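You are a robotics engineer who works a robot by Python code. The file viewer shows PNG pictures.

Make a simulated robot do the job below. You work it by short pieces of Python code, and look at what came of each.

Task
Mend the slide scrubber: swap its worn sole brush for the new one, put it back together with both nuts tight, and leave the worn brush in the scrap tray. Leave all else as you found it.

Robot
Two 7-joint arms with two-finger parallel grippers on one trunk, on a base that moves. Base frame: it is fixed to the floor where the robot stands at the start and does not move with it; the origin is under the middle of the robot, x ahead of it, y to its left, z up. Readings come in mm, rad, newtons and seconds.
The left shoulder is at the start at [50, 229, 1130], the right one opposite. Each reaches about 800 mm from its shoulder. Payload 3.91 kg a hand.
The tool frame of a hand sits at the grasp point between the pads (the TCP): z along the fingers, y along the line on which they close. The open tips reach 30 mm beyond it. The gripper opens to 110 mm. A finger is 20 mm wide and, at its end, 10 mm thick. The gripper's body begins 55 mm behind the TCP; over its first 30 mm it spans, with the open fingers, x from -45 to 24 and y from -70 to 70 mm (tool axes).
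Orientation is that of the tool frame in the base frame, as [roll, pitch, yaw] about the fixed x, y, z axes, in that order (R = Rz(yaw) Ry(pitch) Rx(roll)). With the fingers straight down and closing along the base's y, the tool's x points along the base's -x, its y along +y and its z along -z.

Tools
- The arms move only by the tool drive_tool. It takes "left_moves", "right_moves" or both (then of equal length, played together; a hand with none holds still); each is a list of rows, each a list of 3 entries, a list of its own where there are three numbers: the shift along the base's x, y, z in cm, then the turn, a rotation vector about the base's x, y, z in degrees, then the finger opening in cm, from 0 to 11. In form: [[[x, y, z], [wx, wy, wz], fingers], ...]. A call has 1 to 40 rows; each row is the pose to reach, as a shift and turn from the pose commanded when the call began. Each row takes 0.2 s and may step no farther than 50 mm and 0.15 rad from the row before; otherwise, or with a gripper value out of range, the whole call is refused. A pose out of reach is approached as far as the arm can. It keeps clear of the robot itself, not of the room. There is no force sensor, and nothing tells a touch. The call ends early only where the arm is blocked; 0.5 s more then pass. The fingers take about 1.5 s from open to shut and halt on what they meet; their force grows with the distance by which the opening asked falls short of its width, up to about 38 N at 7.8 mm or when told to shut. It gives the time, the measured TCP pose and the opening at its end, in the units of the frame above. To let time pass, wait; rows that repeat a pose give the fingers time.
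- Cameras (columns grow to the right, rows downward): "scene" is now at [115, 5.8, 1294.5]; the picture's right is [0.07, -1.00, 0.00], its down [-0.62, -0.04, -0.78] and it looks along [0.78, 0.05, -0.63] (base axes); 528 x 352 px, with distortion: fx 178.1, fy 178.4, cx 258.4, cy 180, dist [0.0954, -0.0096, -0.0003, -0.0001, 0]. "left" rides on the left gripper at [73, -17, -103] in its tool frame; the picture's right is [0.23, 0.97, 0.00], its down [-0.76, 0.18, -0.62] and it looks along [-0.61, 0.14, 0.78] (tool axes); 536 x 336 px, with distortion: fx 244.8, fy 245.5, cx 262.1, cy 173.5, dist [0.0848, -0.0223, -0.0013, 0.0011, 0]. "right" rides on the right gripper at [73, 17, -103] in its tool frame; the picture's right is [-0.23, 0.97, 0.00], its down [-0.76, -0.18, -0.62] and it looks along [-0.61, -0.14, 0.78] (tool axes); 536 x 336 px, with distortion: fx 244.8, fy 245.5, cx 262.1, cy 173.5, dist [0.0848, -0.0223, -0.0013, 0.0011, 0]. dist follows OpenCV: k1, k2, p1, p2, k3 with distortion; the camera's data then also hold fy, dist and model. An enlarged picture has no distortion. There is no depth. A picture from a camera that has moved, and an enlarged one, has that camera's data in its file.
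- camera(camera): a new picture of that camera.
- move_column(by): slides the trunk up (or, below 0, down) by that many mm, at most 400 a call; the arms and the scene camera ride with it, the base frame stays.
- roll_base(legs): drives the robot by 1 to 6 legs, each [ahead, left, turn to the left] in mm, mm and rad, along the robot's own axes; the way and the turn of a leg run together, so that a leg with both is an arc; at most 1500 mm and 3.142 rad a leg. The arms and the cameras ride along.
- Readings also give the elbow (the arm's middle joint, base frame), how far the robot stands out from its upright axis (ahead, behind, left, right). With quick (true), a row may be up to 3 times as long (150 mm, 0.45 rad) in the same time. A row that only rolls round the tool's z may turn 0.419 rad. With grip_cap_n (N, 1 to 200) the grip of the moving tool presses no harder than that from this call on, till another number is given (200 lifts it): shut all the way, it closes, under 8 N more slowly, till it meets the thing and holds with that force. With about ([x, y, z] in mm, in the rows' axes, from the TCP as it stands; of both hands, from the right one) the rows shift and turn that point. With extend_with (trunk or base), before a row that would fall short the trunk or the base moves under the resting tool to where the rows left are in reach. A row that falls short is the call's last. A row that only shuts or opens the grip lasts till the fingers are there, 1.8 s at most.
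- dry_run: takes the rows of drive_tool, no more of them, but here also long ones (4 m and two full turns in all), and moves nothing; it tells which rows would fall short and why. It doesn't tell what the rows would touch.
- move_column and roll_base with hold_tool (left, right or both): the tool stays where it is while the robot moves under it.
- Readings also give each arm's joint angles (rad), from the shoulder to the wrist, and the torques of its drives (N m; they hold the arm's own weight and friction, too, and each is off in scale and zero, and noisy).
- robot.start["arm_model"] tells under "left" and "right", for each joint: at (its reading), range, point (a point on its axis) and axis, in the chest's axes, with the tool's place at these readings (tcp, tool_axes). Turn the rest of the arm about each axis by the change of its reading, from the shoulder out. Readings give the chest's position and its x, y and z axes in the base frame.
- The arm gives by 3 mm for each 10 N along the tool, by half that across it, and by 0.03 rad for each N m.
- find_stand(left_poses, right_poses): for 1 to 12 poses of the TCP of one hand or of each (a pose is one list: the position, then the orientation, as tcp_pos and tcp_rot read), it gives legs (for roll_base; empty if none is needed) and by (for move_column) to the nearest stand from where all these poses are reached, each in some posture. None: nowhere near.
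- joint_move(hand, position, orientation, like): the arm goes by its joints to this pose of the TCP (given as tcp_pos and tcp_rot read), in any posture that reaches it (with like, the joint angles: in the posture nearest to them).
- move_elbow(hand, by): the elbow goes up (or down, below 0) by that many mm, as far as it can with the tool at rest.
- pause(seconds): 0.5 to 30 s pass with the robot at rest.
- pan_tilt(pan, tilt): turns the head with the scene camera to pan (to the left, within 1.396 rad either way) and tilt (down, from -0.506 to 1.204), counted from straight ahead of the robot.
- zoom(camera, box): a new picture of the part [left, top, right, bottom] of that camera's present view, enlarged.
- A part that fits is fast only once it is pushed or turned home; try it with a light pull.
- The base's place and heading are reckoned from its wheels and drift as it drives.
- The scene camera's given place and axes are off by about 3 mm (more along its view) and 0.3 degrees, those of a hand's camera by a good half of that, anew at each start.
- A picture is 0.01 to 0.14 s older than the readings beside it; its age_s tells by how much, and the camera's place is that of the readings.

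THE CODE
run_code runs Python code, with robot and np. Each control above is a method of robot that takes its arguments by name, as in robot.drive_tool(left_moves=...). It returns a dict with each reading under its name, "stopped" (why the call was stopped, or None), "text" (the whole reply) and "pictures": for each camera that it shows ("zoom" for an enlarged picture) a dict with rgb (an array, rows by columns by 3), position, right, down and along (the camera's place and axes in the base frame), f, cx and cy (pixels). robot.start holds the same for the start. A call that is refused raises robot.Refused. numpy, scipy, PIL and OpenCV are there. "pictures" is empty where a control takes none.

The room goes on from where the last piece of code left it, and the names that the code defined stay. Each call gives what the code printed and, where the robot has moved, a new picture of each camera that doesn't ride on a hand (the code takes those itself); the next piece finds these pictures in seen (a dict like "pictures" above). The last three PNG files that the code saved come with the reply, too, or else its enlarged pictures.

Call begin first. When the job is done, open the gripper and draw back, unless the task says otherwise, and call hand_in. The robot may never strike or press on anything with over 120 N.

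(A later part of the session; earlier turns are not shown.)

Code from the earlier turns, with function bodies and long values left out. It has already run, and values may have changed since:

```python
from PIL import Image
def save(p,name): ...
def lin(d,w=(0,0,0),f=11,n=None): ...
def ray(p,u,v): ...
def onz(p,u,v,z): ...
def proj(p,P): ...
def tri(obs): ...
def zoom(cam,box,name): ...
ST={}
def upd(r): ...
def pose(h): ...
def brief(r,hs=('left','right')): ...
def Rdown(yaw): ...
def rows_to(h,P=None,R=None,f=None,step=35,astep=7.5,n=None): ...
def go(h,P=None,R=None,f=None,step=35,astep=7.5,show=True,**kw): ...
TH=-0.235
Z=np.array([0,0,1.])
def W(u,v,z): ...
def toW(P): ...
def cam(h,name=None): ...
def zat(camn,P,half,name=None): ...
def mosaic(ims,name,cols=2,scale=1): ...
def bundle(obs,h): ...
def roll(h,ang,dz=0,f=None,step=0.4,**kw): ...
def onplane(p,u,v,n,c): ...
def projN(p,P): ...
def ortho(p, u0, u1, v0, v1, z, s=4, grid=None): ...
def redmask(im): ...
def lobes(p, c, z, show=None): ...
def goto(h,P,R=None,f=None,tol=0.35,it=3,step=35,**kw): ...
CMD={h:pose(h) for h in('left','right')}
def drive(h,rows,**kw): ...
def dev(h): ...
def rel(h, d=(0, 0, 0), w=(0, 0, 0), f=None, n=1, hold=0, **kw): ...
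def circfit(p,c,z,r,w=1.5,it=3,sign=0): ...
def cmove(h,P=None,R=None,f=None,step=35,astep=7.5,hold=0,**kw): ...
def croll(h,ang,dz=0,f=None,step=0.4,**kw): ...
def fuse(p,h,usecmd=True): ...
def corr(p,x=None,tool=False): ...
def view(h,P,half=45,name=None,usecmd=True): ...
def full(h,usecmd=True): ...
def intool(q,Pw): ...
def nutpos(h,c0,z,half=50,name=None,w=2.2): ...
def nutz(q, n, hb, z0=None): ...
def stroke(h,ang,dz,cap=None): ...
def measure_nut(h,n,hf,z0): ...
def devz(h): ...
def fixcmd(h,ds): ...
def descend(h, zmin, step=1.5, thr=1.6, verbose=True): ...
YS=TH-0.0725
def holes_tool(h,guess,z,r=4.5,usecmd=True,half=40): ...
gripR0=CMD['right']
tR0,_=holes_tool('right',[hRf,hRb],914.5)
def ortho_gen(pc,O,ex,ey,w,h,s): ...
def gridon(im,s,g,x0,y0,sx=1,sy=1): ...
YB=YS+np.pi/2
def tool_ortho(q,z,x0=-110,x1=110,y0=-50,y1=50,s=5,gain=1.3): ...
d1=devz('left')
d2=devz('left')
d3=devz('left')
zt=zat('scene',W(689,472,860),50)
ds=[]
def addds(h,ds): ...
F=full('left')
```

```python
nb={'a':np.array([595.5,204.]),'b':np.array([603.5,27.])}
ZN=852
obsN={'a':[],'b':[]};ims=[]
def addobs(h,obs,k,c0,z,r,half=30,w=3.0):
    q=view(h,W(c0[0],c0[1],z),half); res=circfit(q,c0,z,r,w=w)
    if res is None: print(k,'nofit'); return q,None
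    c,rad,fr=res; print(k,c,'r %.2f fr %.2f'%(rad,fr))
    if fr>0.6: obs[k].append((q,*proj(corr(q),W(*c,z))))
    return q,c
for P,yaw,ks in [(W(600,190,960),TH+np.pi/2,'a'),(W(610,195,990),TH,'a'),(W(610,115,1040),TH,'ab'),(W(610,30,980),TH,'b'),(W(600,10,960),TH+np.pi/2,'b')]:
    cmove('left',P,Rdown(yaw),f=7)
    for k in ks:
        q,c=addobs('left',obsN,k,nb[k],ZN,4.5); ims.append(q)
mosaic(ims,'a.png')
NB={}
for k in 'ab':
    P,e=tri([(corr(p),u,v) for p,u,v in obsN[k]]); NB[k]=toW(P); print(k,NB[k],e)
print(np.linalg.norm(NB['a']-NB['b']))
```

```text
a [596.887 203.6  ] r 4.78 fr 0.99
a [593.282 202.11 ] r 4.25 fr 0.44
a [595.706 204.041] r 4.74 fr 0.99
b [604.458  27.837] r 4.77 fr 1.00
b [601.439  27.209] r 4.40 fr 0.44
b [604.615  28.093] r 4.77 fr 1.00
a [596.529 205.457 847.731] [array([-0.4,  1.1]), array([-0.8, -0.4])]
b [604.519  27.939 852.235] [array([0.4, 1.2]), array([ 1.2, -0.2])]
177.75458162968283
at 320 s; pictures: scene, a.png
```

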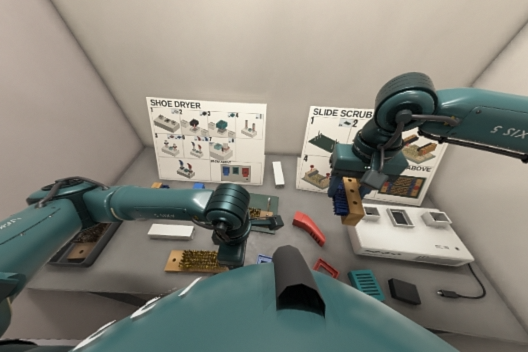

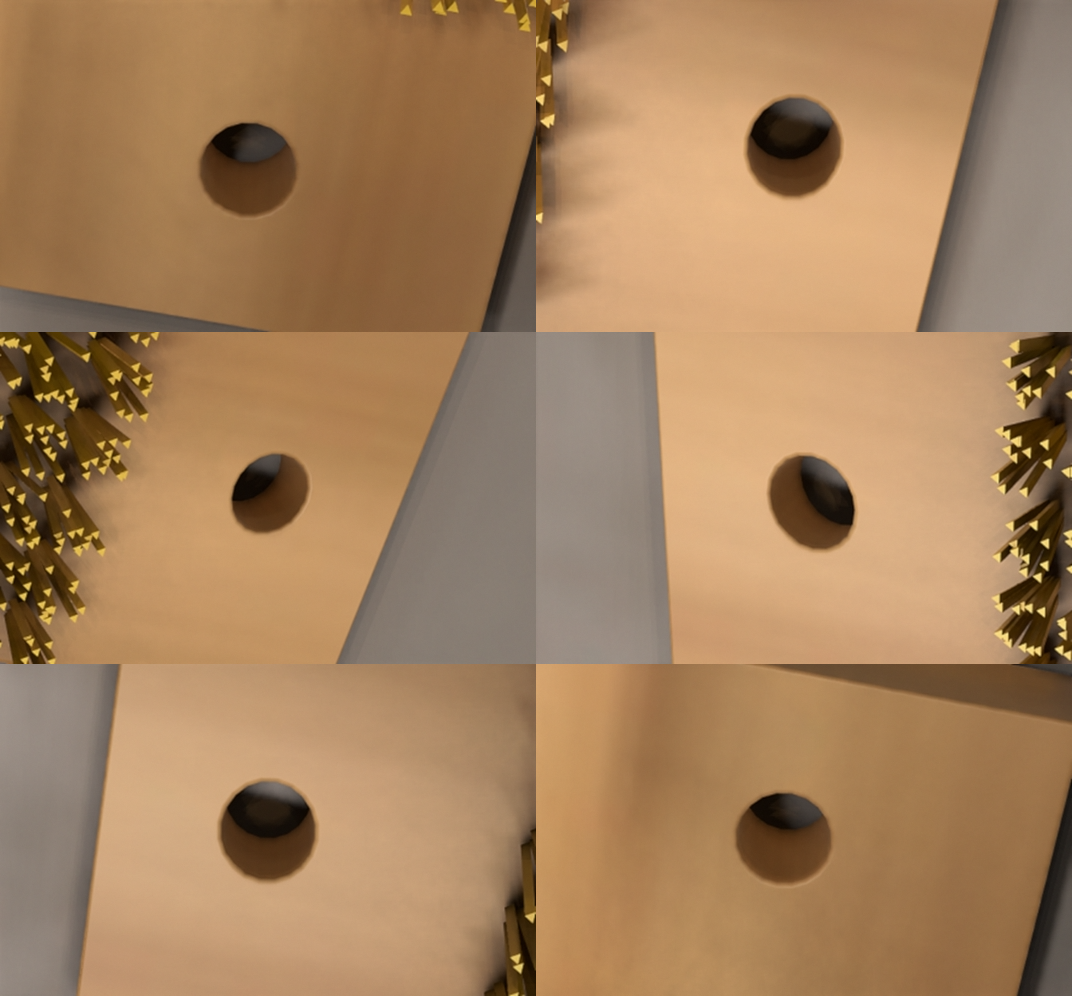

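```python
obsN['a'].append((ims[1],258.7,146.5));obsN['b'].append((ims[4],268,166.5))
for k in 'ab':
    P,e=tri([(corr(p),u,v) for p,u,v in obsN[k]]); NB[k]=toW(P); print(k,NB[k],e)
    print([toW(onz(corr(p),u,v,851)) for p,u,v in obsN[k]])
print(np.linalg.norm(NB['a']-NB['b']))
rel('left',(0,0,50),n=2)
pins={'L':np.array([824.0,118.6]),'R':np.array([811.2,-57.2])}
obsP={'L':[],'R':[]};ims=[]
for P,yaw,ks in [(W(811,-57,985),YB,'R'),(W(811,-57,985),YS,'R'),(W(817,30,1030),YS,'RL'),(W(824,118,985),YS,'L'),(W(824,118,985),YB,'L')]:
    cmove('left',P,Rdown(yaw),f=7)
    for k in ks:
        q=view('left',W(*pins[k],880),32); ims.append(q)
mosaic(ims,'a.png')
```

```text
a [596.353 203.995 850.909] [array([4.4, 0.5]), array([-4.6,  2.6]), array([4.4, 1.2])]
[array([596.8  , 204.005, 851.   ]), array([595.905, 204.402, 851.   ]), array([596.325, 203.509, 851.   ])]
b [604.634  27.957 852.469] [array([-0. ,  2.7]), array([-0. ,  0.6]), array([-0.1, -3. ])]
[array([604.687,  27.591, 851.   ]), array([604.556,  28.521, 851.   ]), array([605.347,  28.131, 851.   ])]
176.2390907890139
at 330 s; pictures: scene, a.png
```

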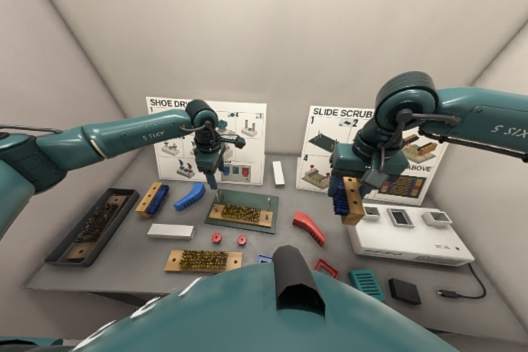

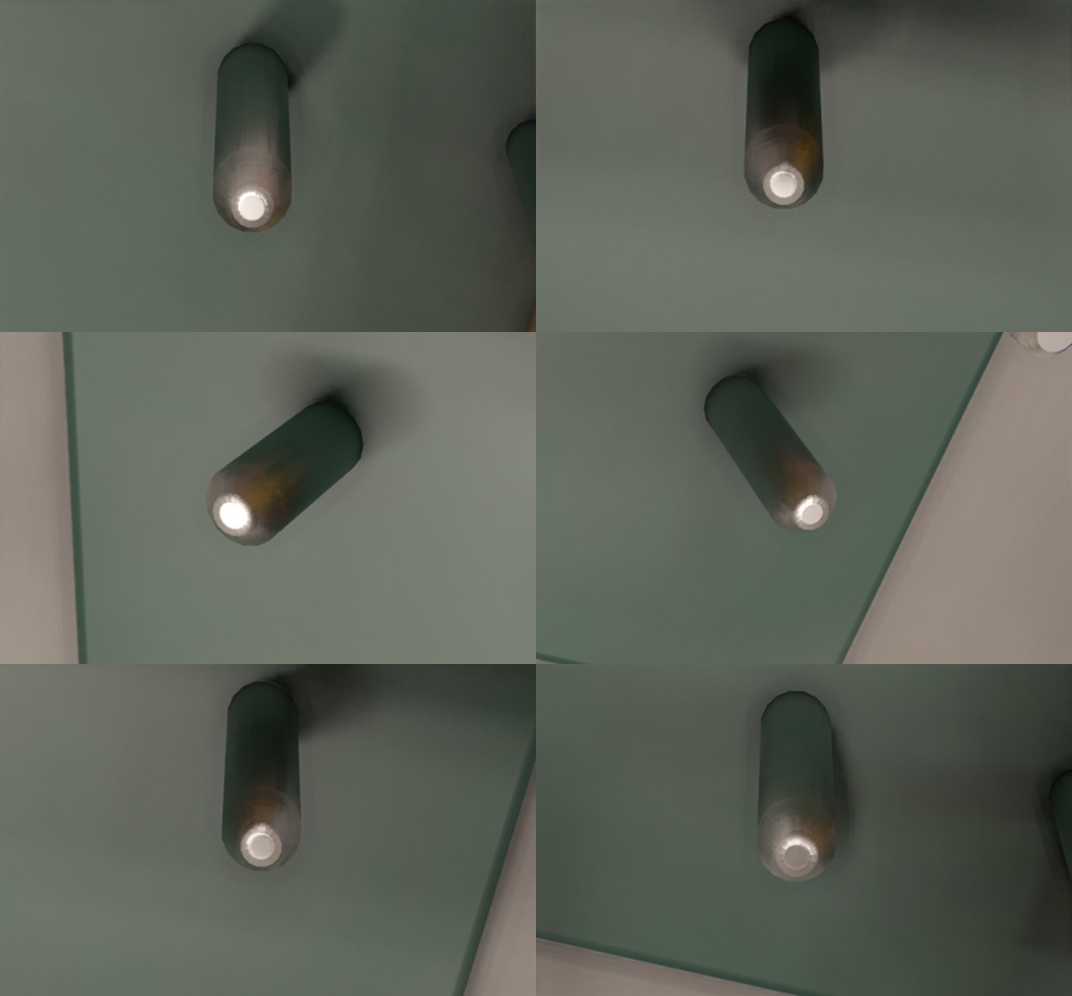

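```python
obsP={'R':[(ims[0],251,206),(ims[1],247.5,184.5),(ims[2],234,182)],'L':[(ims[3],275.5,180),(ims[4],261,182),(ims[5],261,193)]}
PIN={}
for k in 'RL':
    P,e=tri([(corr(p),u,v) for p,u,v in obsP[k]]); PIN[k]=toW(P); print(k,PIN[k],e)
    print([toW(onz(corr(p),u,v,887)) for p,u,v in obsP[k]])
dP=PIN['L']-PIN['R']; print(np.linalg.norm(dP),-np.arctan2(dP[0],dP[1]),(PIN['L']+PIN['R'])/2)
dN=NB['a']-NB['b']; aN=-np.arctan2(dN[0],dN[1]); cN=(NB['a']+NB['b'])/2; print(aN,cN)
YN=TH+aN+np.pi/2
cmove('left',W(cN[0],cN[1],990),Rdown(YN),f=6.6)
cmove('left',W(cN[0],cN[1],925),Rdown(YN),step=20); print(devz('left'),ST['left_joint angles'])
q=view('left',W(cN[0],cN[1],855),150,'a.png')
Image.fromarray(tool_ortho(q,925-851.6,-110,70,s=5.5)).save('b.png')
```

```text
R [811.468 -57.291 888.848] [array([ 4.8, -1.8]), array([0.2, 0.4]), array([2.2, 4.5])]
[array([811.808, -56.369, 887.   ]), array([812.114, -57.208, 887.   ]), array([811.55 , -58.067, 887.   ])]
L [823.706 118.523 888.146] [array([4.7, 2.3]), array([-2.3, -4.3]), array([-2. , -3.6])]
[array([823.899, 118.323, 887.   ]), array([824.518, 118.877, 887.   ]), array([823.384, 119.263, 887.   ])]
176.2414800235603 -0.06949697097984518 [817.587  30.616 888.497]
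0.04700622780528771 [600.494 115.976 851.689]
[-0.259  0.254  0.256] [1.012, 0.981, -1.569, 2.379, -2.119, 1.478, -0.101]
at 333 s; pictures: scene, a.png, b.png
```

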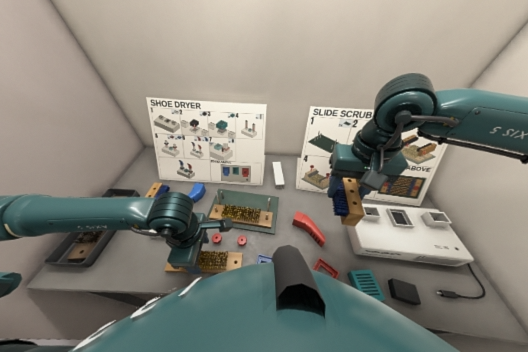

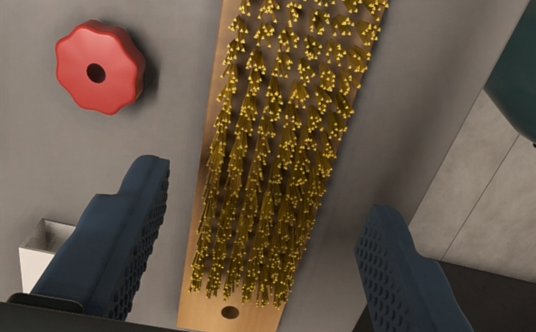

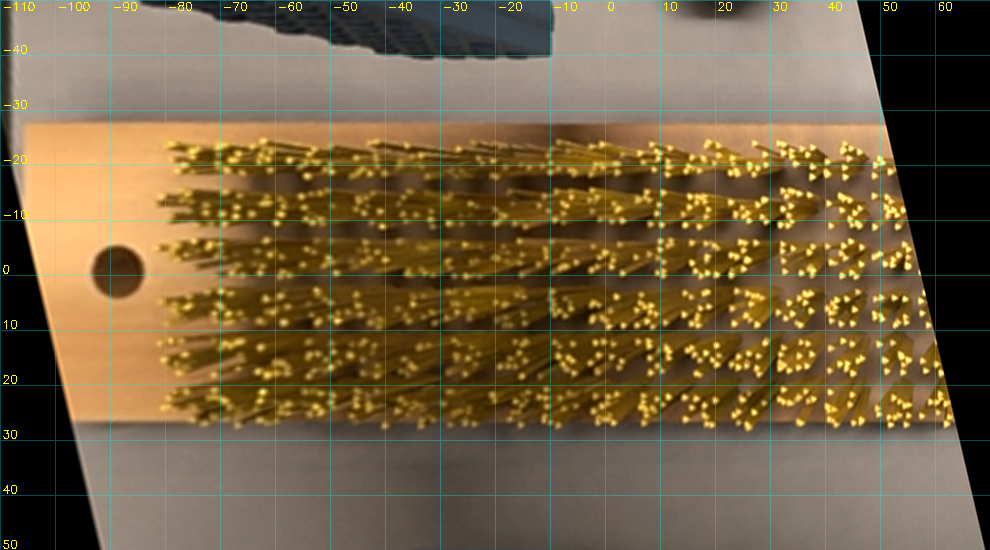

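```python
cmove('left',W(cN[0]+0.5,cN[1],900),Rdown(YN),f=6.2,step=12)
cmove('left',W(cN[0]+0.5,cN[1],875),Rdown(YN),step=8); print(devz('left'))
qa=view('left',CMD['left'][0]-25*Z,150)
rel('left',f=0); print(ST['left_opening'],devz('left'))
qb=view('left',CMD['left'][0]-25*Z,150)
rel('left',(0,0,15),n=4); rel('left',(0,0,70),n=5); print(ST['left_opening'],devz('left'))
qc=view('left',CMD['left'][0]-25*Z,150)
mosaic([tool_ortho(q,875-851.7,-70,70,-40,40,s=6) for q in(qa,qc)],'a.png',cols=1)
mosaic([qa,qb,qc],'b.png')
```

```text
[-0.341  0.48  -0.266]
53.4 [-0.31   0.489 -0.364]
53.4 [0.864 0.189 0.312]
at 339 s; pictures: scene, a.png, b.png
```

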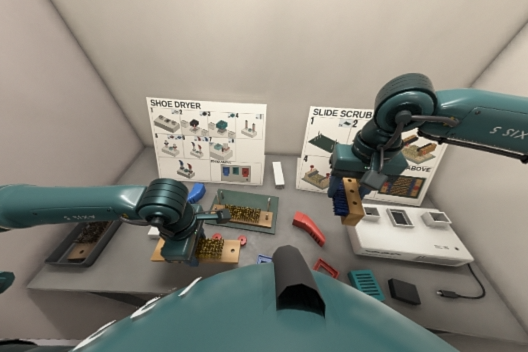

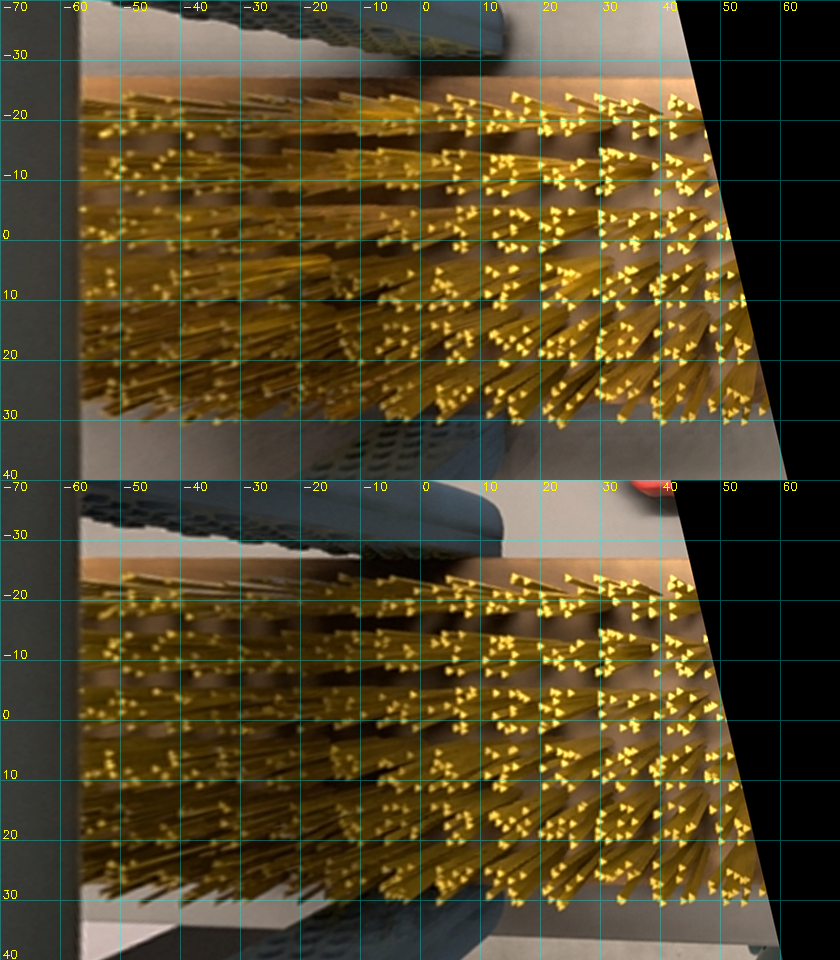

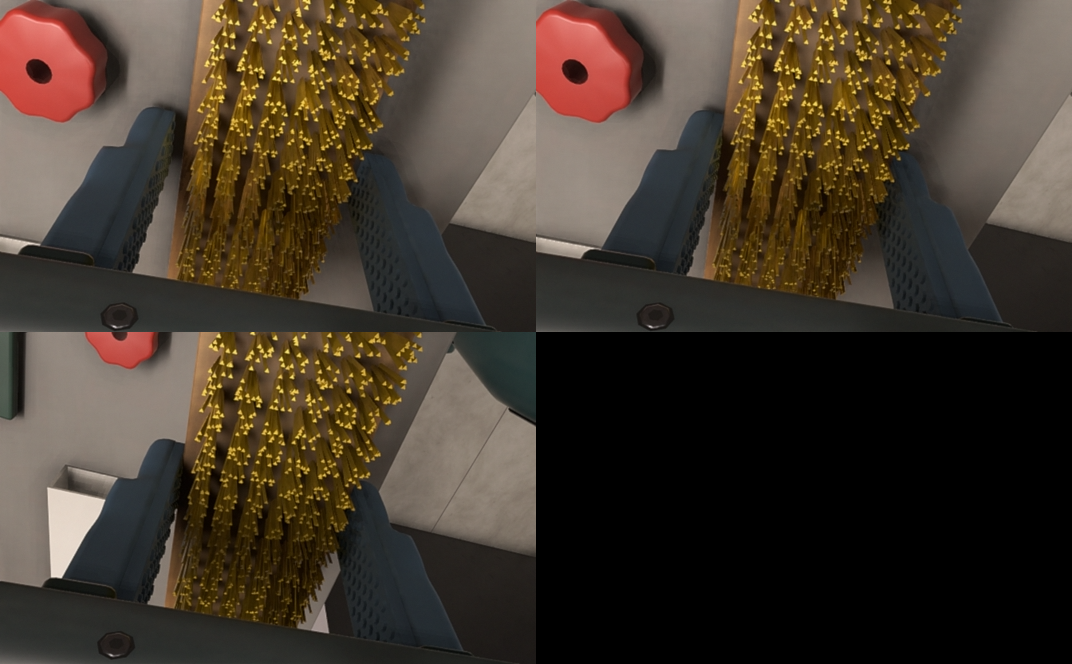

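```python
rel('left',(0,0,40),n=2)
YB=TH-0.071+np.pi/2
cP=np.array([817.7,30.6])
ds=[]
cmove('left',W(cP[0],cP[1],1000),Rdown(YB),step=25); addds('left',ds)
cmove('left',W(cP[0],cP[1],970),Rdown(YB),step=10); addds('left',ds)
cmove('left',W(cP[0],cP[1],950),Rdown(YB),step=6); addds('left',ds)
cmove('left',W(cP[0],cP[1],931),Rdown(YB),step=6); addds('left',ds)
print(np.array([np.r_[toW(d[:3]),toW(d[3:])*1000] for d in ds]))
r=upd(robot.pan_tilt(pan=0.15,tilt=0.75))
a=zat('scene',W(824,118,895),28); b=zat('scene',W(811,-57,895),28)
q=view('left',CMD['left'][0]-40*Z,150)
c_=zat('scene',W(817,30,895),60)
mosaic([a,b,q,c_],'a.png')
Image.fromarray(tool_ortho(q,931-862,-90,70,-50,60,s=6)).save('b.png')
```

```text
[[ 0.568 -0.654 -0.51  -3.568  3.603  5.819]
 [ 0.23   0.488 -0.879 -2.571  2.558  6.529]
 [ 0.417 -0.21  -0.861 -2.193  3.247  6.557]
 [ 0.426  0.363 -1.353 -1.736  1.876  6.075]]
at 347 s; pictures: scene, a.png, b.png
```

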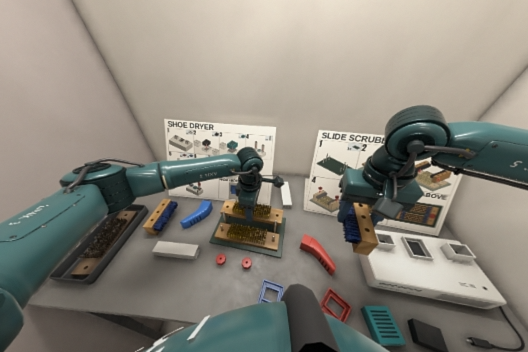

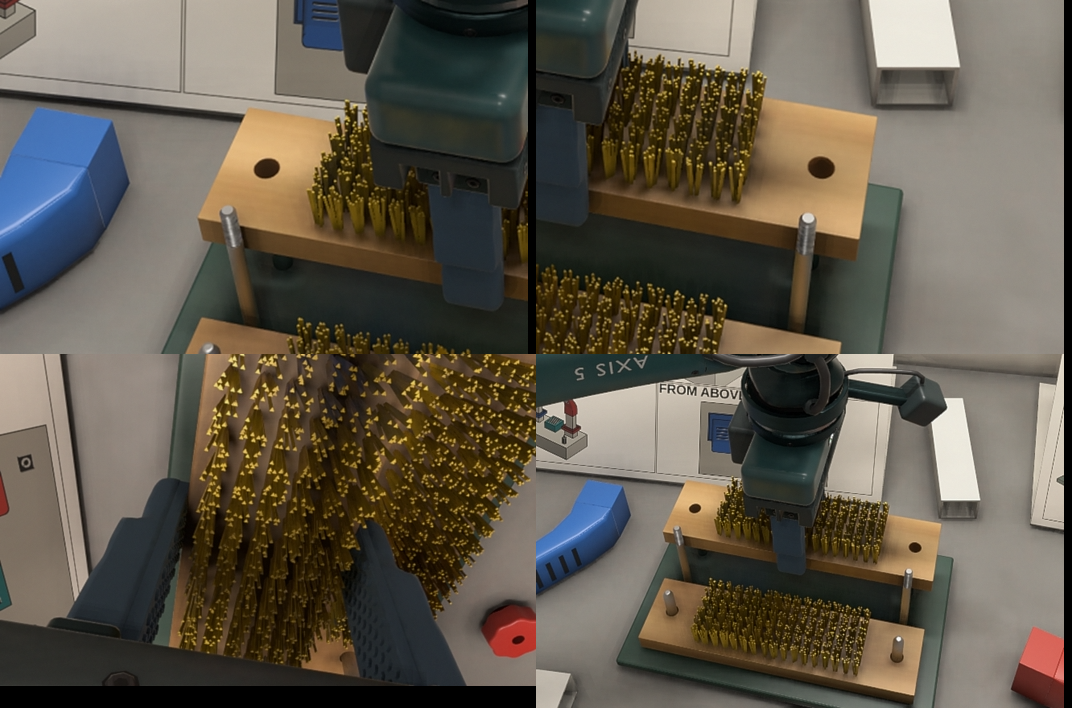

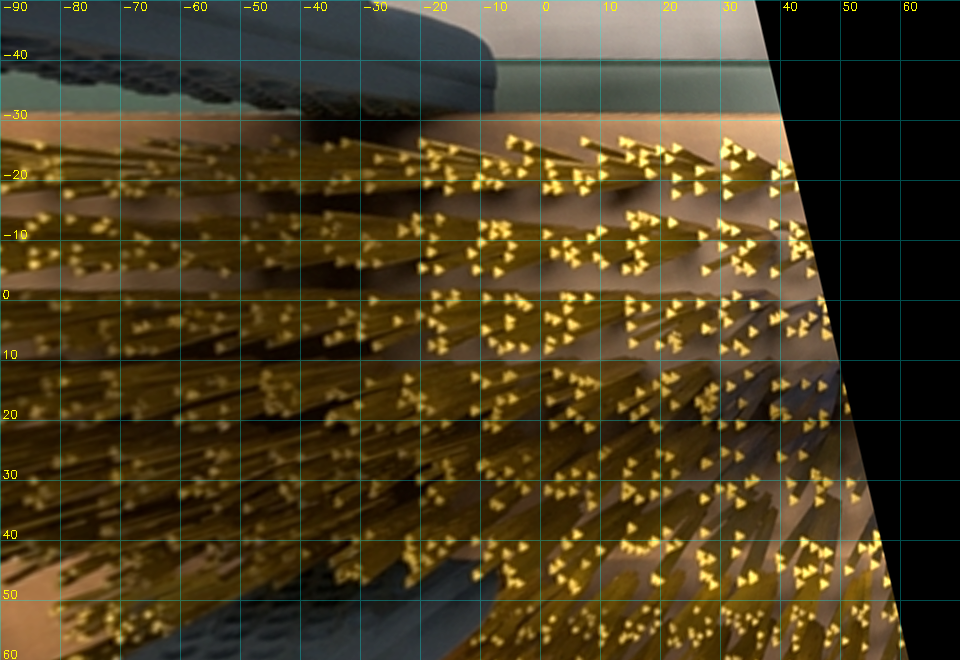

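```python
for q,st,hl,S,Pn in[(a,(227,212),(267,168),np.array([790.7,120.7,925]),PIN['L']),(b,(271,218),(285,167),np.array([778.2,-54.9,925]),PIN['R'])]:
    off=toW(onz(q,*st,925))-S; H=toW(onz(q,*hl,906.8))-off
    print(off,H,H[:2]-Pn[:2])
fixcmd('left',ds)
cmove('left',W(cP[0],cP[1],929),Rdown(YB))
d=descend('left',912,step=2,thr=1.8)
print(d)
a=zat('scene',W(824,118,885),28); b=zat('scene',W(811,-57,885),28)
mosaic([a,b],'a.png')
```

```text
[-6.319 -5.255  0.   ] [825.482 118.336 906.8  ] [ 1.776 -0.188]
[-4.834 -5.192  0.   ] [812.975 -58.263 906.8  ] [ 1.507 -0.972]
927.0 [-0.189  0.35   1.157] dq 21 [13.4, -0.04, 6.15, 1.66, -0.05, 0.11]
925.0 [ 0.036 -0.051  0.431] dq 20 [13.63, 0.09, 5.85, 1.73, -0.09, 0.09]
923.0 [-0.693 -0.306 -0.202] dq 15 [13.33, 0.16, 5.92, 1.58, -0.07, 0.07]
921.0 [ 0.034 -0.07   0.348] dq 19 [13.66, 0.0, 5.8, 1.94, -0.1, 0.05]
919.0 [-0.553  0.132 -0.107] dq 14 [13.5, -0.45, 5.9, 1.76, 0.1, 0.07]
917.0 [0.232 0.611 0.765] dq 15 [13.24, -0.28, 5.84, 1.96, -0.09, -0.02]
915.0 [-0.526  0.104  1.042] dq 20 [13.37, 0.2, 5.84, 1.92, -0.09, 0.02]
913.0 [0.365 0.656 0.51 ] dq 20 [13.83, 0.06, 5.85, 1.81, -0.09, 0.01]
912.0 [0.014 0.859 0.948] dq 3 [13.29, -0.07, 6.22, 1.71, -0.03, 0.05]
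None
at 352 s; pictures: scene, a.png
```

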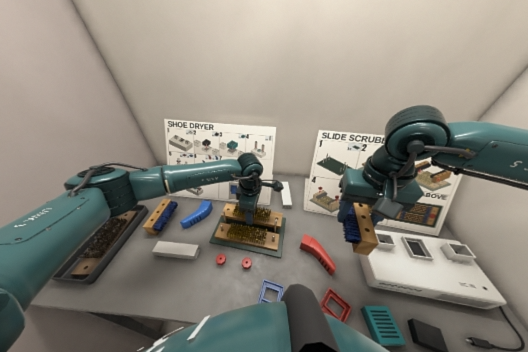

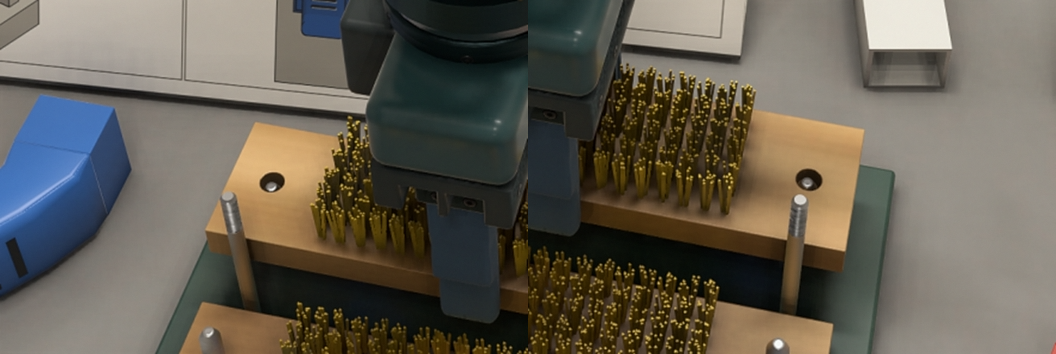

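```python
d=descend('left',894,step=4.5,thr=2.0)
if d is None: d=descend('left',880,step=2,thr=2.0)
print(d,toW(CMD['left'][0]))
a=zat('scene',W(824,118,870),28); b=zat('scene',W(811,-57,870),28)
mosaic([a,b],'a.png')
```

```text
907.5 [-0.356  0.78  -0.18 ] dq 41 [13.97, 0.36, 5.92, 2.15, -0.09, 0.05]
903.0 [ 0.168 -0.135 -0.35 ] dq 39 [13.97, 0.32, 6.0, 2.13, -0.06, 0.14]
898.5 [0.262 0.029 0.574] dq 39 [13.71, -0.15, 5.84, 2.01, -0.1, 0.03]
894.0 [0.079 0.627 0.453] dq 30 [13.51, -0.3, 6.03, 1.6, -0.15, -0.01]
892.0 [1.016 0.701 1.004] dq 20 [13.3, -0.15, 5.78, 1.68, -0.16, -0.03]
890.0 [ 0.672 -0.279  0.037] dq 18 [13.55, 0.05, 6.01, 2.08, -0.1, 0.03]
888.0 [0.144 0.286 0.004] dq 15 [13.62, -0.07, 5.64, 1.89, -0.18, 0.0]
886.0 [0.181 0.085 0.67 ] dq 18 [13.45, 0.22, 5.99, 1.81, 0.05, 0.03]
884.0 [ 0.348 -0.296  0.992] dq 23 [13.4, 0.04, 6.04, 1.69, -0.12, 0.05]
882.0 [ 0.511 -0.375  2.484] dq 6 [11.5, -0.14, 4.75, 1.45, -0.03, -0.11]
[ 0.511 -0.375  2.484] [817.7  30.6 882. ]
at 358 s; pictures: scene, a.png
```

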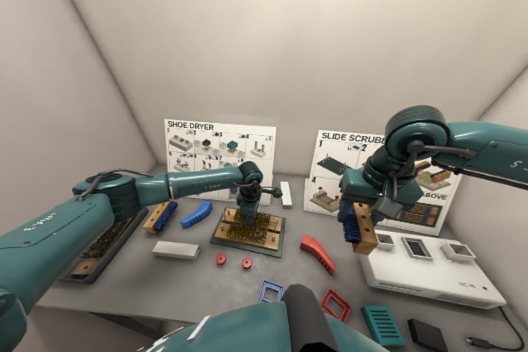

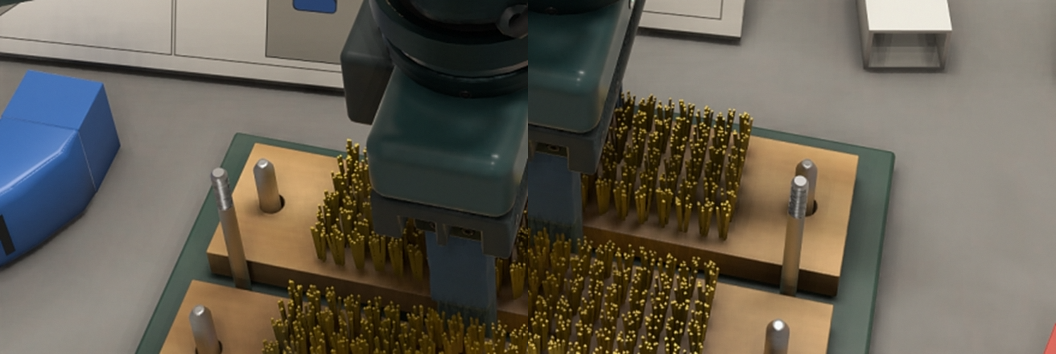

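```python
rel('left',(0,0,2)); rel('left',f=5.6); print(ST['left_opening'])
rel('left',(0,0,12),n=4); print(devz('left'),ST['left_joint torques'])
rel('left',(0,0,30),n=5); rel('left',(0,0,70),n=3)
ims=[]
for P,yaw in [(W(791,121,1000),YB),(W(791,121,1000),YS),(W(810,70,1030),YS)]:
    cmove('left',P,Rdown(yaw),f=7)
    ims.append(view('left',W(791,121,900),75))
ims.append(view('left',W(785,33,870),170))
mosaic(ims,'a.png')
```

```text
56.1
[-0.324  0.743  0.664] [13.76, 0.76, 5.74, 2.48, -0.02, 0.19, -0.03]
at 367 s; pictures: scene, a.png
```

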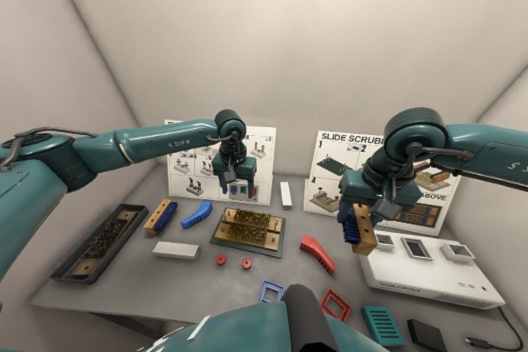

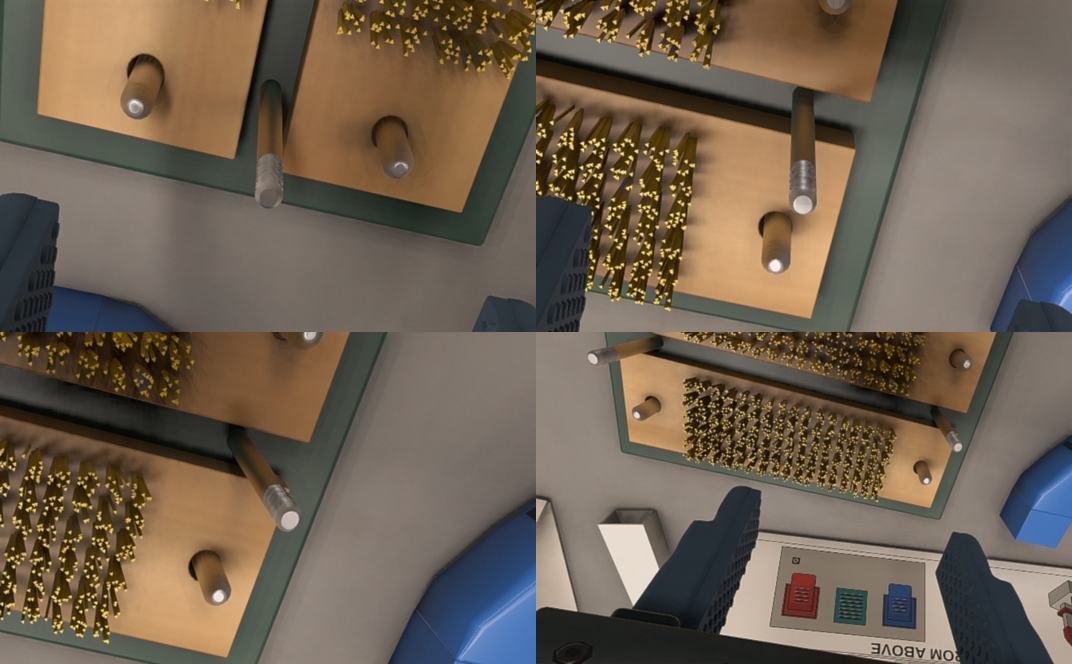

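```python
P,e=tri([(corr(ims[0]),268.5,198.5),(corr(ims[1]),267,203.5),(corr(ims[2]),289.5,188)]);STL=toW(P);print(STL,e)
P,e=tri([(corr(ims[0]),135.5,105.5),(corr(ims[1]),240,265.5),(corr(ims[2]),219.5,264.5)]);print(toW(P),e)
print(toW(onz(corr(ims[0]),399.5,167.5,888.3)),toW(onz(corr(ims[3]),58,26,STL[2])))
cmove('left',W(782,345,1010),Rdown(TH),f=7.0)
cmove('left',W(782,345,945),Rdown(TH),step=20)
zb=887.8
c0=np.array([783.7,356.7])
t,qs=holes_tool('left',[c0+[-33.2,0],c0,c0+[33.2,0]],zb,r=4.6)
mosaic(qs,'a.png')
```

```text
[791.329 121.051 923.96 ] [array([-1.8,  1.6]), array([-1.3, -0.3]), array([ 0. , -1.6])]
[824.429 118.704 886.923] [array([-2.2,  3.2]), array([-1.2, -0.9]), array([-1.2, -1.5])]
[758.259 122.188 888.3  ] [779.189 -54.498 923.96 ]
hole [749.978 356.39 ] r 4.72 fr 1.00 tool [32.671 11.45  57.528]
hole [783.261 356.424] r 4.69 fr 1.00 tool [-0.61  11.659 57.467]
hole [816.617 356.451] r 4.66 fr 1.00 tool [-33.966  11.86   57.407]
at 370 s; pictures: scene, a.png
```

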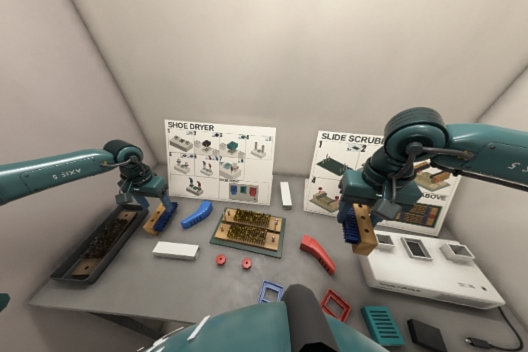

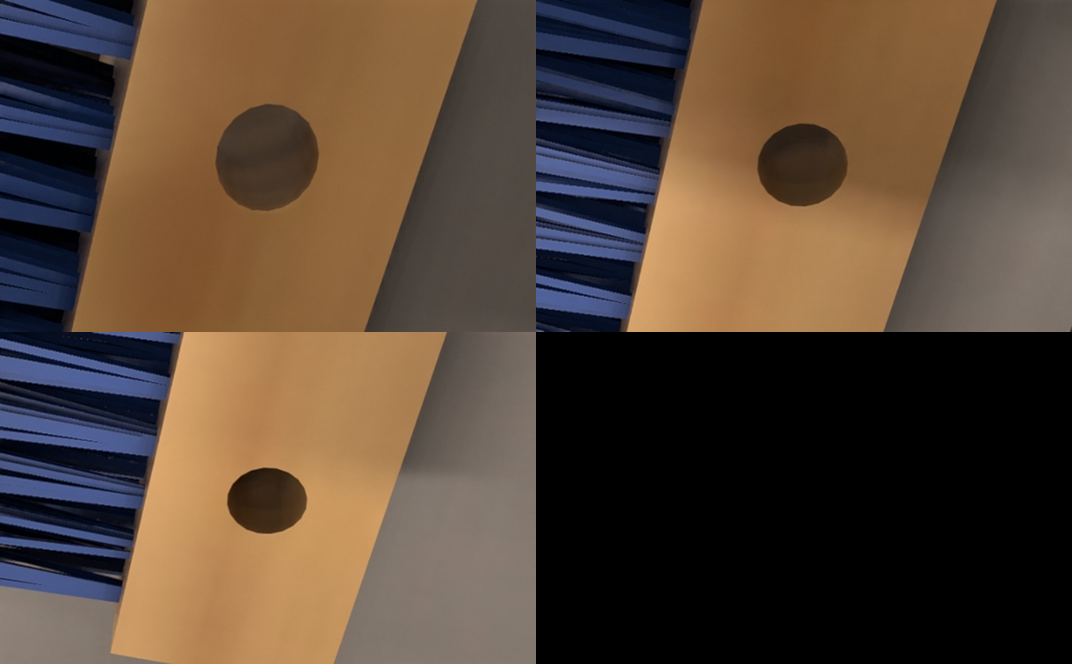

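```python
cmove('left',W(782.8,344.9,896),Rdown(TH),step=12); print(devz('left'))
rel('left',f=5.6); rel('left',f=0); print(ST['left_opening'])
def holes_inhand(h,y,z=7.7,xs=(33,0,-33)):
    tp,R=CMD[h]
    G=[toW(tp+R.apply([x,y,z])) for x in xs]
    out=[]
    for g_ in G:
        q=view(h,W(*g_),40); 
        q2=dict(q); q2['tcp']=(W(800,0,900),Rdown(TH))   # virtual pose: pure tool-frame measure
        gv=toW(q2['tcp'][0]+q2['tcp'][1].apply(R.inv().apply(W(*g_)-tp)))
        c,rad,fr=circfit(q2,gv,900-z,4.65,w=3.0); t=intool(q2,[*c,900-z]); out.append(t)
        print('tool',t,'r %.2f fr %.2f'%(rad,fr))
    return np.array(out)
t1=holes_inhand('left',11.7)
rel('left',(0,0,10),n=3); rel('left',(0,0,115),n=5)
t2=holes_inhand('left',11.7)
```

```text
[-0.432  0.547  1.763]
50.1
tool [33.61  11.431  7.7  ] r 4.69 fr 1.00
tool [ 0.494 11.545  7.7  ] r 4.66 fr 0.99
tool [-32.581  11.734   7.7  ] r 4.63 fr 1.00
tool [33.608 11.434  7.7  ] r 4.67 fr 1.00
tool [ 0.483 11.555  7.7  ] r 4.66 fr 0.97
tool [-32.591  11.737   7.7  ] r 4.63 fr 1.00
at 376 s; pictures: scene, 828_zoom.png, 830_zoom.png, 832_zoom.png
```

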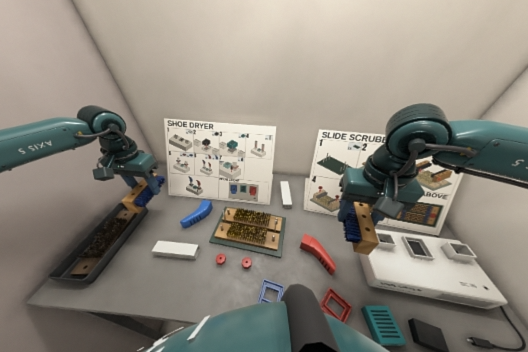

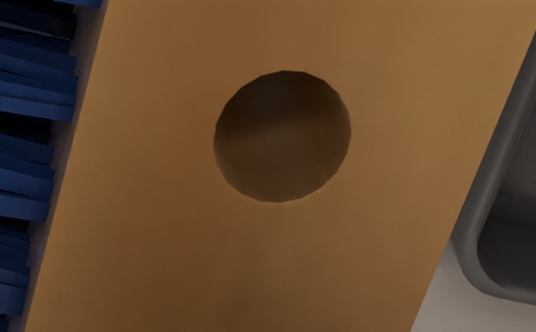

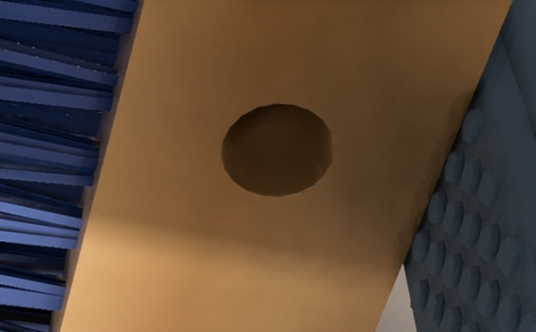

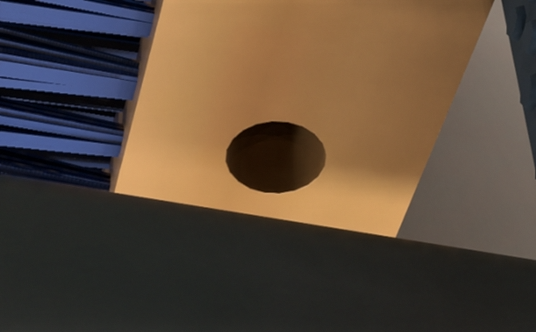

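```python
def hand_for(S,t,yaw,z):
    R=Rdown(yaw); P=W(S[0],S[1],0)-R.apply([t[0],t[1],0]); P[2]=z; return P,R
SL=np.array([791.0,120.8]); yl=TH-0.071-0.0046
ds=[]
for zz in(1020,1005,995,987):
    cmove('left',*hand_for(SL,t2[1],yl,zz),step=25 if zz==1020 else 6); addds('left',ds)
print(np.array([np.r_[toW(d[:3]),toW(d[3:])*1000] for d in ds]))
fixcmd('left',ds)
cmove('left',*hand_for(SL,t2[1],yl,985))
a=zat('scene',W(790,121,925),30)
d=descend('left',970,step=2,thr=1.9); print(d)
b=zat('scene',W(790,121,925),30)
mosaic([a,b],'a.png')
```

```text
[[ 0.664 -0.933  1.031 -2.611  1.474 -0.959]
 [ 0.173 -0.355  0.487 -3.587  1.145 -0.167]
 [ 0.434 -0.515  0.132 -4.111  2.576 -1.719]
 [-0.399 -0.843  0.173 -2.994  1.633 -0.905]]
983.0 [-0.561  1.309  1.183] dq 11 [12.27, 0.83, 6.36, 1.03, -0.09, 0.05]
981.0 [-0.248  0.874 -0.165] dq 16 [12.26, 0.95, 6.14, 1.13, -0.07, 0.14]
979.0 [-0.469  1.331 -0.221] dq 21 [12.38, 0.9, 6.23, 0.84, -0.11, 0.1]
977.0 [ 0.155  0.874 -0.868] dq 15 [12.5, 0.98, 6.31, 1.08, -0.09, 0.08]
975.0 [ 0.056  2.226 -0.974] dq 16 [12.32, 0.69, 6.03, 1.23, -0.08, 0.13]
973.0 [ 0.96   0.875 -0.598] dq 16 [12.33, 1.03, 6.27, 1.06, -0.06, 0.1]
971.0 [-0.639  0.919 -0.295] dq 12 [12.04, 0.83, 6.57, 1.2, 0.03, 0.15]
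970.0 [-0.492  0.949  0.205] dq 5 [12.02, 0.88, 6.4, 1.28, -0.08, 0.09]
None
at 385 s; pictures: scene, a.png
```

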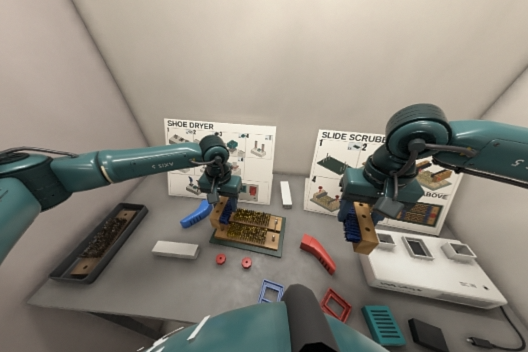

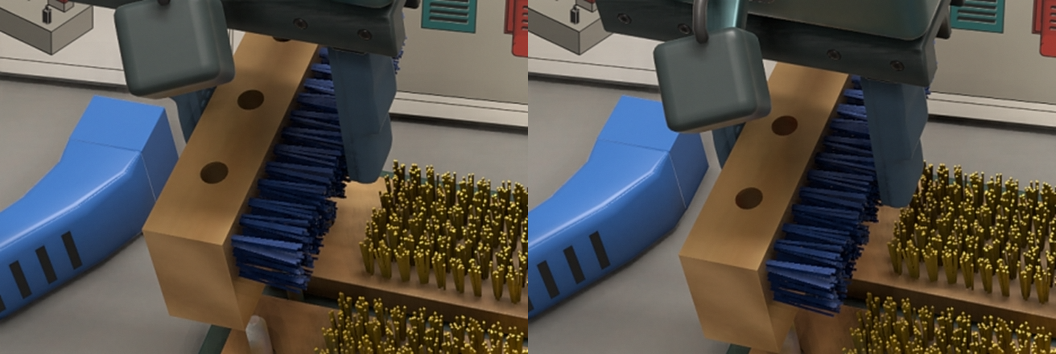

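```python
p,R=CMD['left'];CMD['left']=(p+W(-0.1,0.7,0),R)
cmove('left',*hand_for(SL,t2[1],yl,950),step=5); print(devz('left'))
d=descend('left',936,step=2,thr=1.9)
if d is None: d=descend('left',924,step=4,thr=1.9)
if d is None: d=descend('left',914,step=1.5,thr=2.0)
print(d,toW(CMD['left'][0]))
a=zat('scene',W(780,121,890),35)
b=view('left',CMD['left'][0]-15*Z,130,usecmd=False)
mosaic([a,b],'a.png')
```

```text
[-0.016  0.634 -0.649]
948.0 [-0.214  0.731  0.421] dq 18 [12.39, 0.89, 6.05, 1.22, -0.02, 0.1]
946.0 [-0.053  0.421  0.609] dq 12 [12.44, 0.99, 6.22, 1.31, -0.12, 0.06]
944.0 [ 0.29  -0.287 -0.127] dq 28 [12.56, 1.09, 6.26, 1.25, -0.11, 0.15]
942.0 [0.711 0.246 0.46 ] dq 13 [12.35, 1.14, 6.29, 1.48, -0.04, 0.11]
940.0 [0.574 0.547 0.703] dq 23 [12.39, 0.94, 6.13, 1.59, -0.08, 0.12]
938.0 [-0.779  0.314 -0.325] dq 15 [12.36, 0.97, 6.14, 1.5, -0.02, 0.19]
936.0 [-0.681  0.565  0.19 ] dq 9 [12.26, 0.9, 6.04, 1.3, -0.13, 0.1]
932.0 [ 0.041 -0.22   1.003] dq 32 [12.09, 0.81, 6.26, 1.33, -0.09, 0.03]
928.0 [ 0.739  0.749 -0.346] dq 39 [12.37, 1.18, 6.04, 1.73, -0.11, 0.09]
924.0 [-0.84  -0.03  -0.066] dq 32 [12.36, 1.33, 6.3, 1.5, -0.1, 0.12]
922.5 [ 0.064  0.788 -0.388] dq 12 [12.23, 1.02, 6.0, 1.59, -0.08, 0.09]
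921.0 [-0.177 -0.453 -0.274] dq 12 [12.62, 1.07, 6.36, 1.42, 0.02, 0.15]
919.5 [-0.075 -0.577  0.89 ] dq 12 [11.36, 1.12, 5.37, 1.01, -0.01, 0.14]
918.0 [-0.062 -0.615  2.392] dq 2 [10.01, 0.84, 5.01, 0.65, -0.05, -0.03]
[-0.062 -0.615  2.392] [790.609 109.241 918.   ]
at 394 s; pictures: scene, a.png
```

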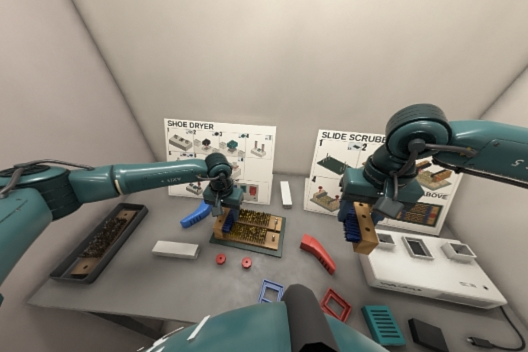

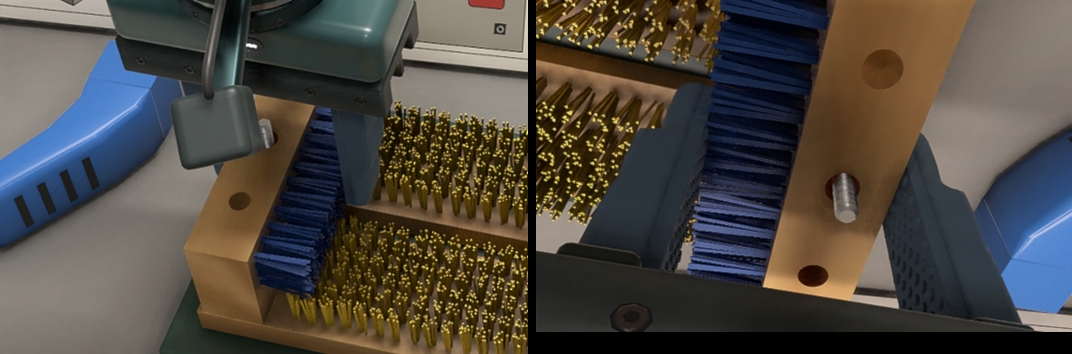

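```python
rel('left',(0,0,2)); rel('left',f=5.6); rel('left',f=7.0)
rel('left',(0,0,40),n=4); rel('left',(0,0,70),n=2)
cmove('left',W(740,230,1070),Rdown(TH)); print(ST['stands out'])
print(ST['right_opening'],toW(CMD['right'][0]),dev('right'))
t3=holes_inhand('right',-11.6,z=7.3)
print(tR0, toW(gripR0[0]))
SR=np.array([778.3,-54.7]); slope=(t3[2][1]-t3[0][1])/66.1; yr=TH-0.071-slope; print(slope)
ds=[]
for zz in(1040,1010,998,989):
    cmove('right',*hand_for(SR,t3[1],yr,zz),step=25 if zz==1040 else 8); addds('right',ds)
print(np.array([np.r_[toW(d[:3]),toW(d[3:])*1000] for d in ds]),toW(CMD['right'][0]))
a=zat('scene',W(778,-55,925),35,'a.png')
```

```text
[458.0, 295.0, 570.0, 503.0]
50.0 [ 720. -230. 1080.] (array([-0.458, -0.906,  1.4  ]), array([4.724, 1.667, 1.903]))
tool [ 32.8   -11.618   7.3  ] r 4.67 fr 1.00
tool [ -0.182 -11.617   7.3  ] r 4.66 fr 1.00
tool [-33.258 -11.654   7.3  ] r 4.63 fr 1.00
[array([ 32.81 , -11.581,   7.253]), array([-33.163, -11.547,   7.152])] [779.069 -42.932 922.   ]
-0.0005395317836882653
[[ 0.007 -0.674 -0.116  5.236  1.635  0.307]
 [-1.032 -0.03   1.202  4.838 -0.146  0.585]
 [ 0.925 -0.427  0.444  5.626  2.649  0.131]
 [ 0.093 -0.22   0.92   5.196  0.657 -0.172]] [778.936 -43.099 989.   ]
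at 404 s; pictures: scene, a.png
```

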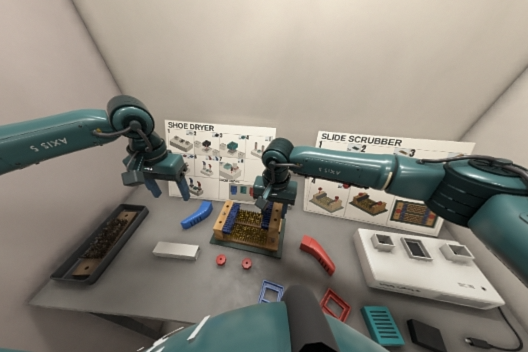

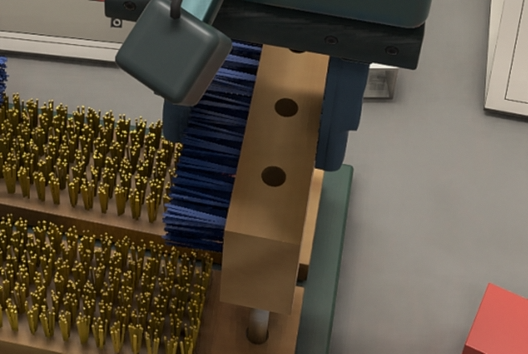

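```python
fixcmd('right',ds)
cmove('right',*hand_for(SR,t3[1],yr,987))
d=descend('right',972,step=2.2,thr=2.0)
if d is None:
    cmove('right',*hand_for(SR,t3[1],yr,952),step=5); print(devz('right'))
    d=descend('right',938,step=2,thr=2.0)
if d is None: d=descend('right',926,step=4,thr=2.0)
if d is None: d=descend('right',915,step=1.5,thr=2.0)
print(d,toW(CMD['right'][0]))
a=zat('scene',W(770,-50,890),35)
b=view('right',CMD['right'][0]-15*Z,130,usecmd=False)
mosaic([a,b],'a.png')
```

```text
984.8 [-0.928 -0.304 -0.461] dq 17 [10.9, -0.47, 4.85, 2.04, -0.17, -0.2]
982.6 [-0.406  0.293 -0.761] dq 18 [10.88, -0.98, 4.8, 2.11, -0.16, -0.2]
980.4 [-0.544  0.247  0.178] dq 10 [10.63, -0.85, 4.77, 2.16, -0.19, -0.24]
978.2 [ 0.01  -0.353 -0.667] dq 19 [10.77, -1.04, 4.84, 2.15, -0.19, -0.21]
976.0 [-0.345 -0.307  0.632] dq 14 [10.84, -0.98, 4.8, 2.21, -0.18, -0.2]
973.8 [ 0.428 -0.246  0.1  ] dq 19 [10.82, -0.98, 4.82, 2.24, -0.18, -0.19]
972.0 [-0.109 -0.227  0.241] dq 11 [10.79, -1.01, 4.78, 2.23, -0.18, -0.2]
[-0.373 -0.962  0.106]
950.0 [-0.929  0.131  0.486] dq 13 [10.83, -1.12, 4.7, 2.38, -0.18, -0.21]
948.0 [-0.279 -0.516  0.699] dq 19 [10.73, -1.1, 4.67, 2.35, -0.17, -0.2]
946.0 [-0.629  0.04  -1.148] dq 15 [10.77, -1.16, 4.77, 2.38, -0.16, -0.22]
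944.0 [ 0.168 -0.05  -0.187] dq 14 [10.84, -1.19, 4.7, 2.45, -0.17, -0.21]
942.0 [ 0.427  0.757 -0.021] dq 24 [10.82, -1.09, 4.61, 2.36, -0.2, -0.18]
940.0 [-0.211  0.042  0.655] dq 10 [10.84, -1.22, 4.61, 2.29, -0.18, -0.16]
938.0 [ 0.671 -0.065 -0.415] dq 19 [10.88, -0.77, 4.6, 2.49, -0.29, -0.23]
934.0 [ 0.783 -0.651  0.491] dq 26 [10.71, -1.12, 4.53, 2.06, -0.26, -0.25]
930.0 [-0.003 -0.653  0.108] dq 35 [10.6, -1.25, 4.63, 2.39, -0.19, -0.21]
926.0 [0.017 0.619 0.574] dq 29 [10.63, -1.24, 4.5, 2.41, -0.18, -0.22]
924.5 [-1.098  0.701 -0.481] dq 12 [10.75, -1.28, 4.61, 2.54, -0.17, -0.21]
923.0 [-0.227 -0.302 -0.449] dq 12 [10.74, -1.27, 4.62, 2.58, -0.19, -0.22]
921.5 [-0.161 -0.24   0.539] dq 10 [9.91, -1.27, 4.23, 2.35, -0.13, -0.16]
920.0 [-0.154 -0.251  2.046] dq 3 [8.99, -1.24, 3.36, 1.97, -0.21, -0.41]
[-0.154 -0.251  2.046] [778.936 -43.099 920.   ]
at 416 s; pictures: scene, a.png
```

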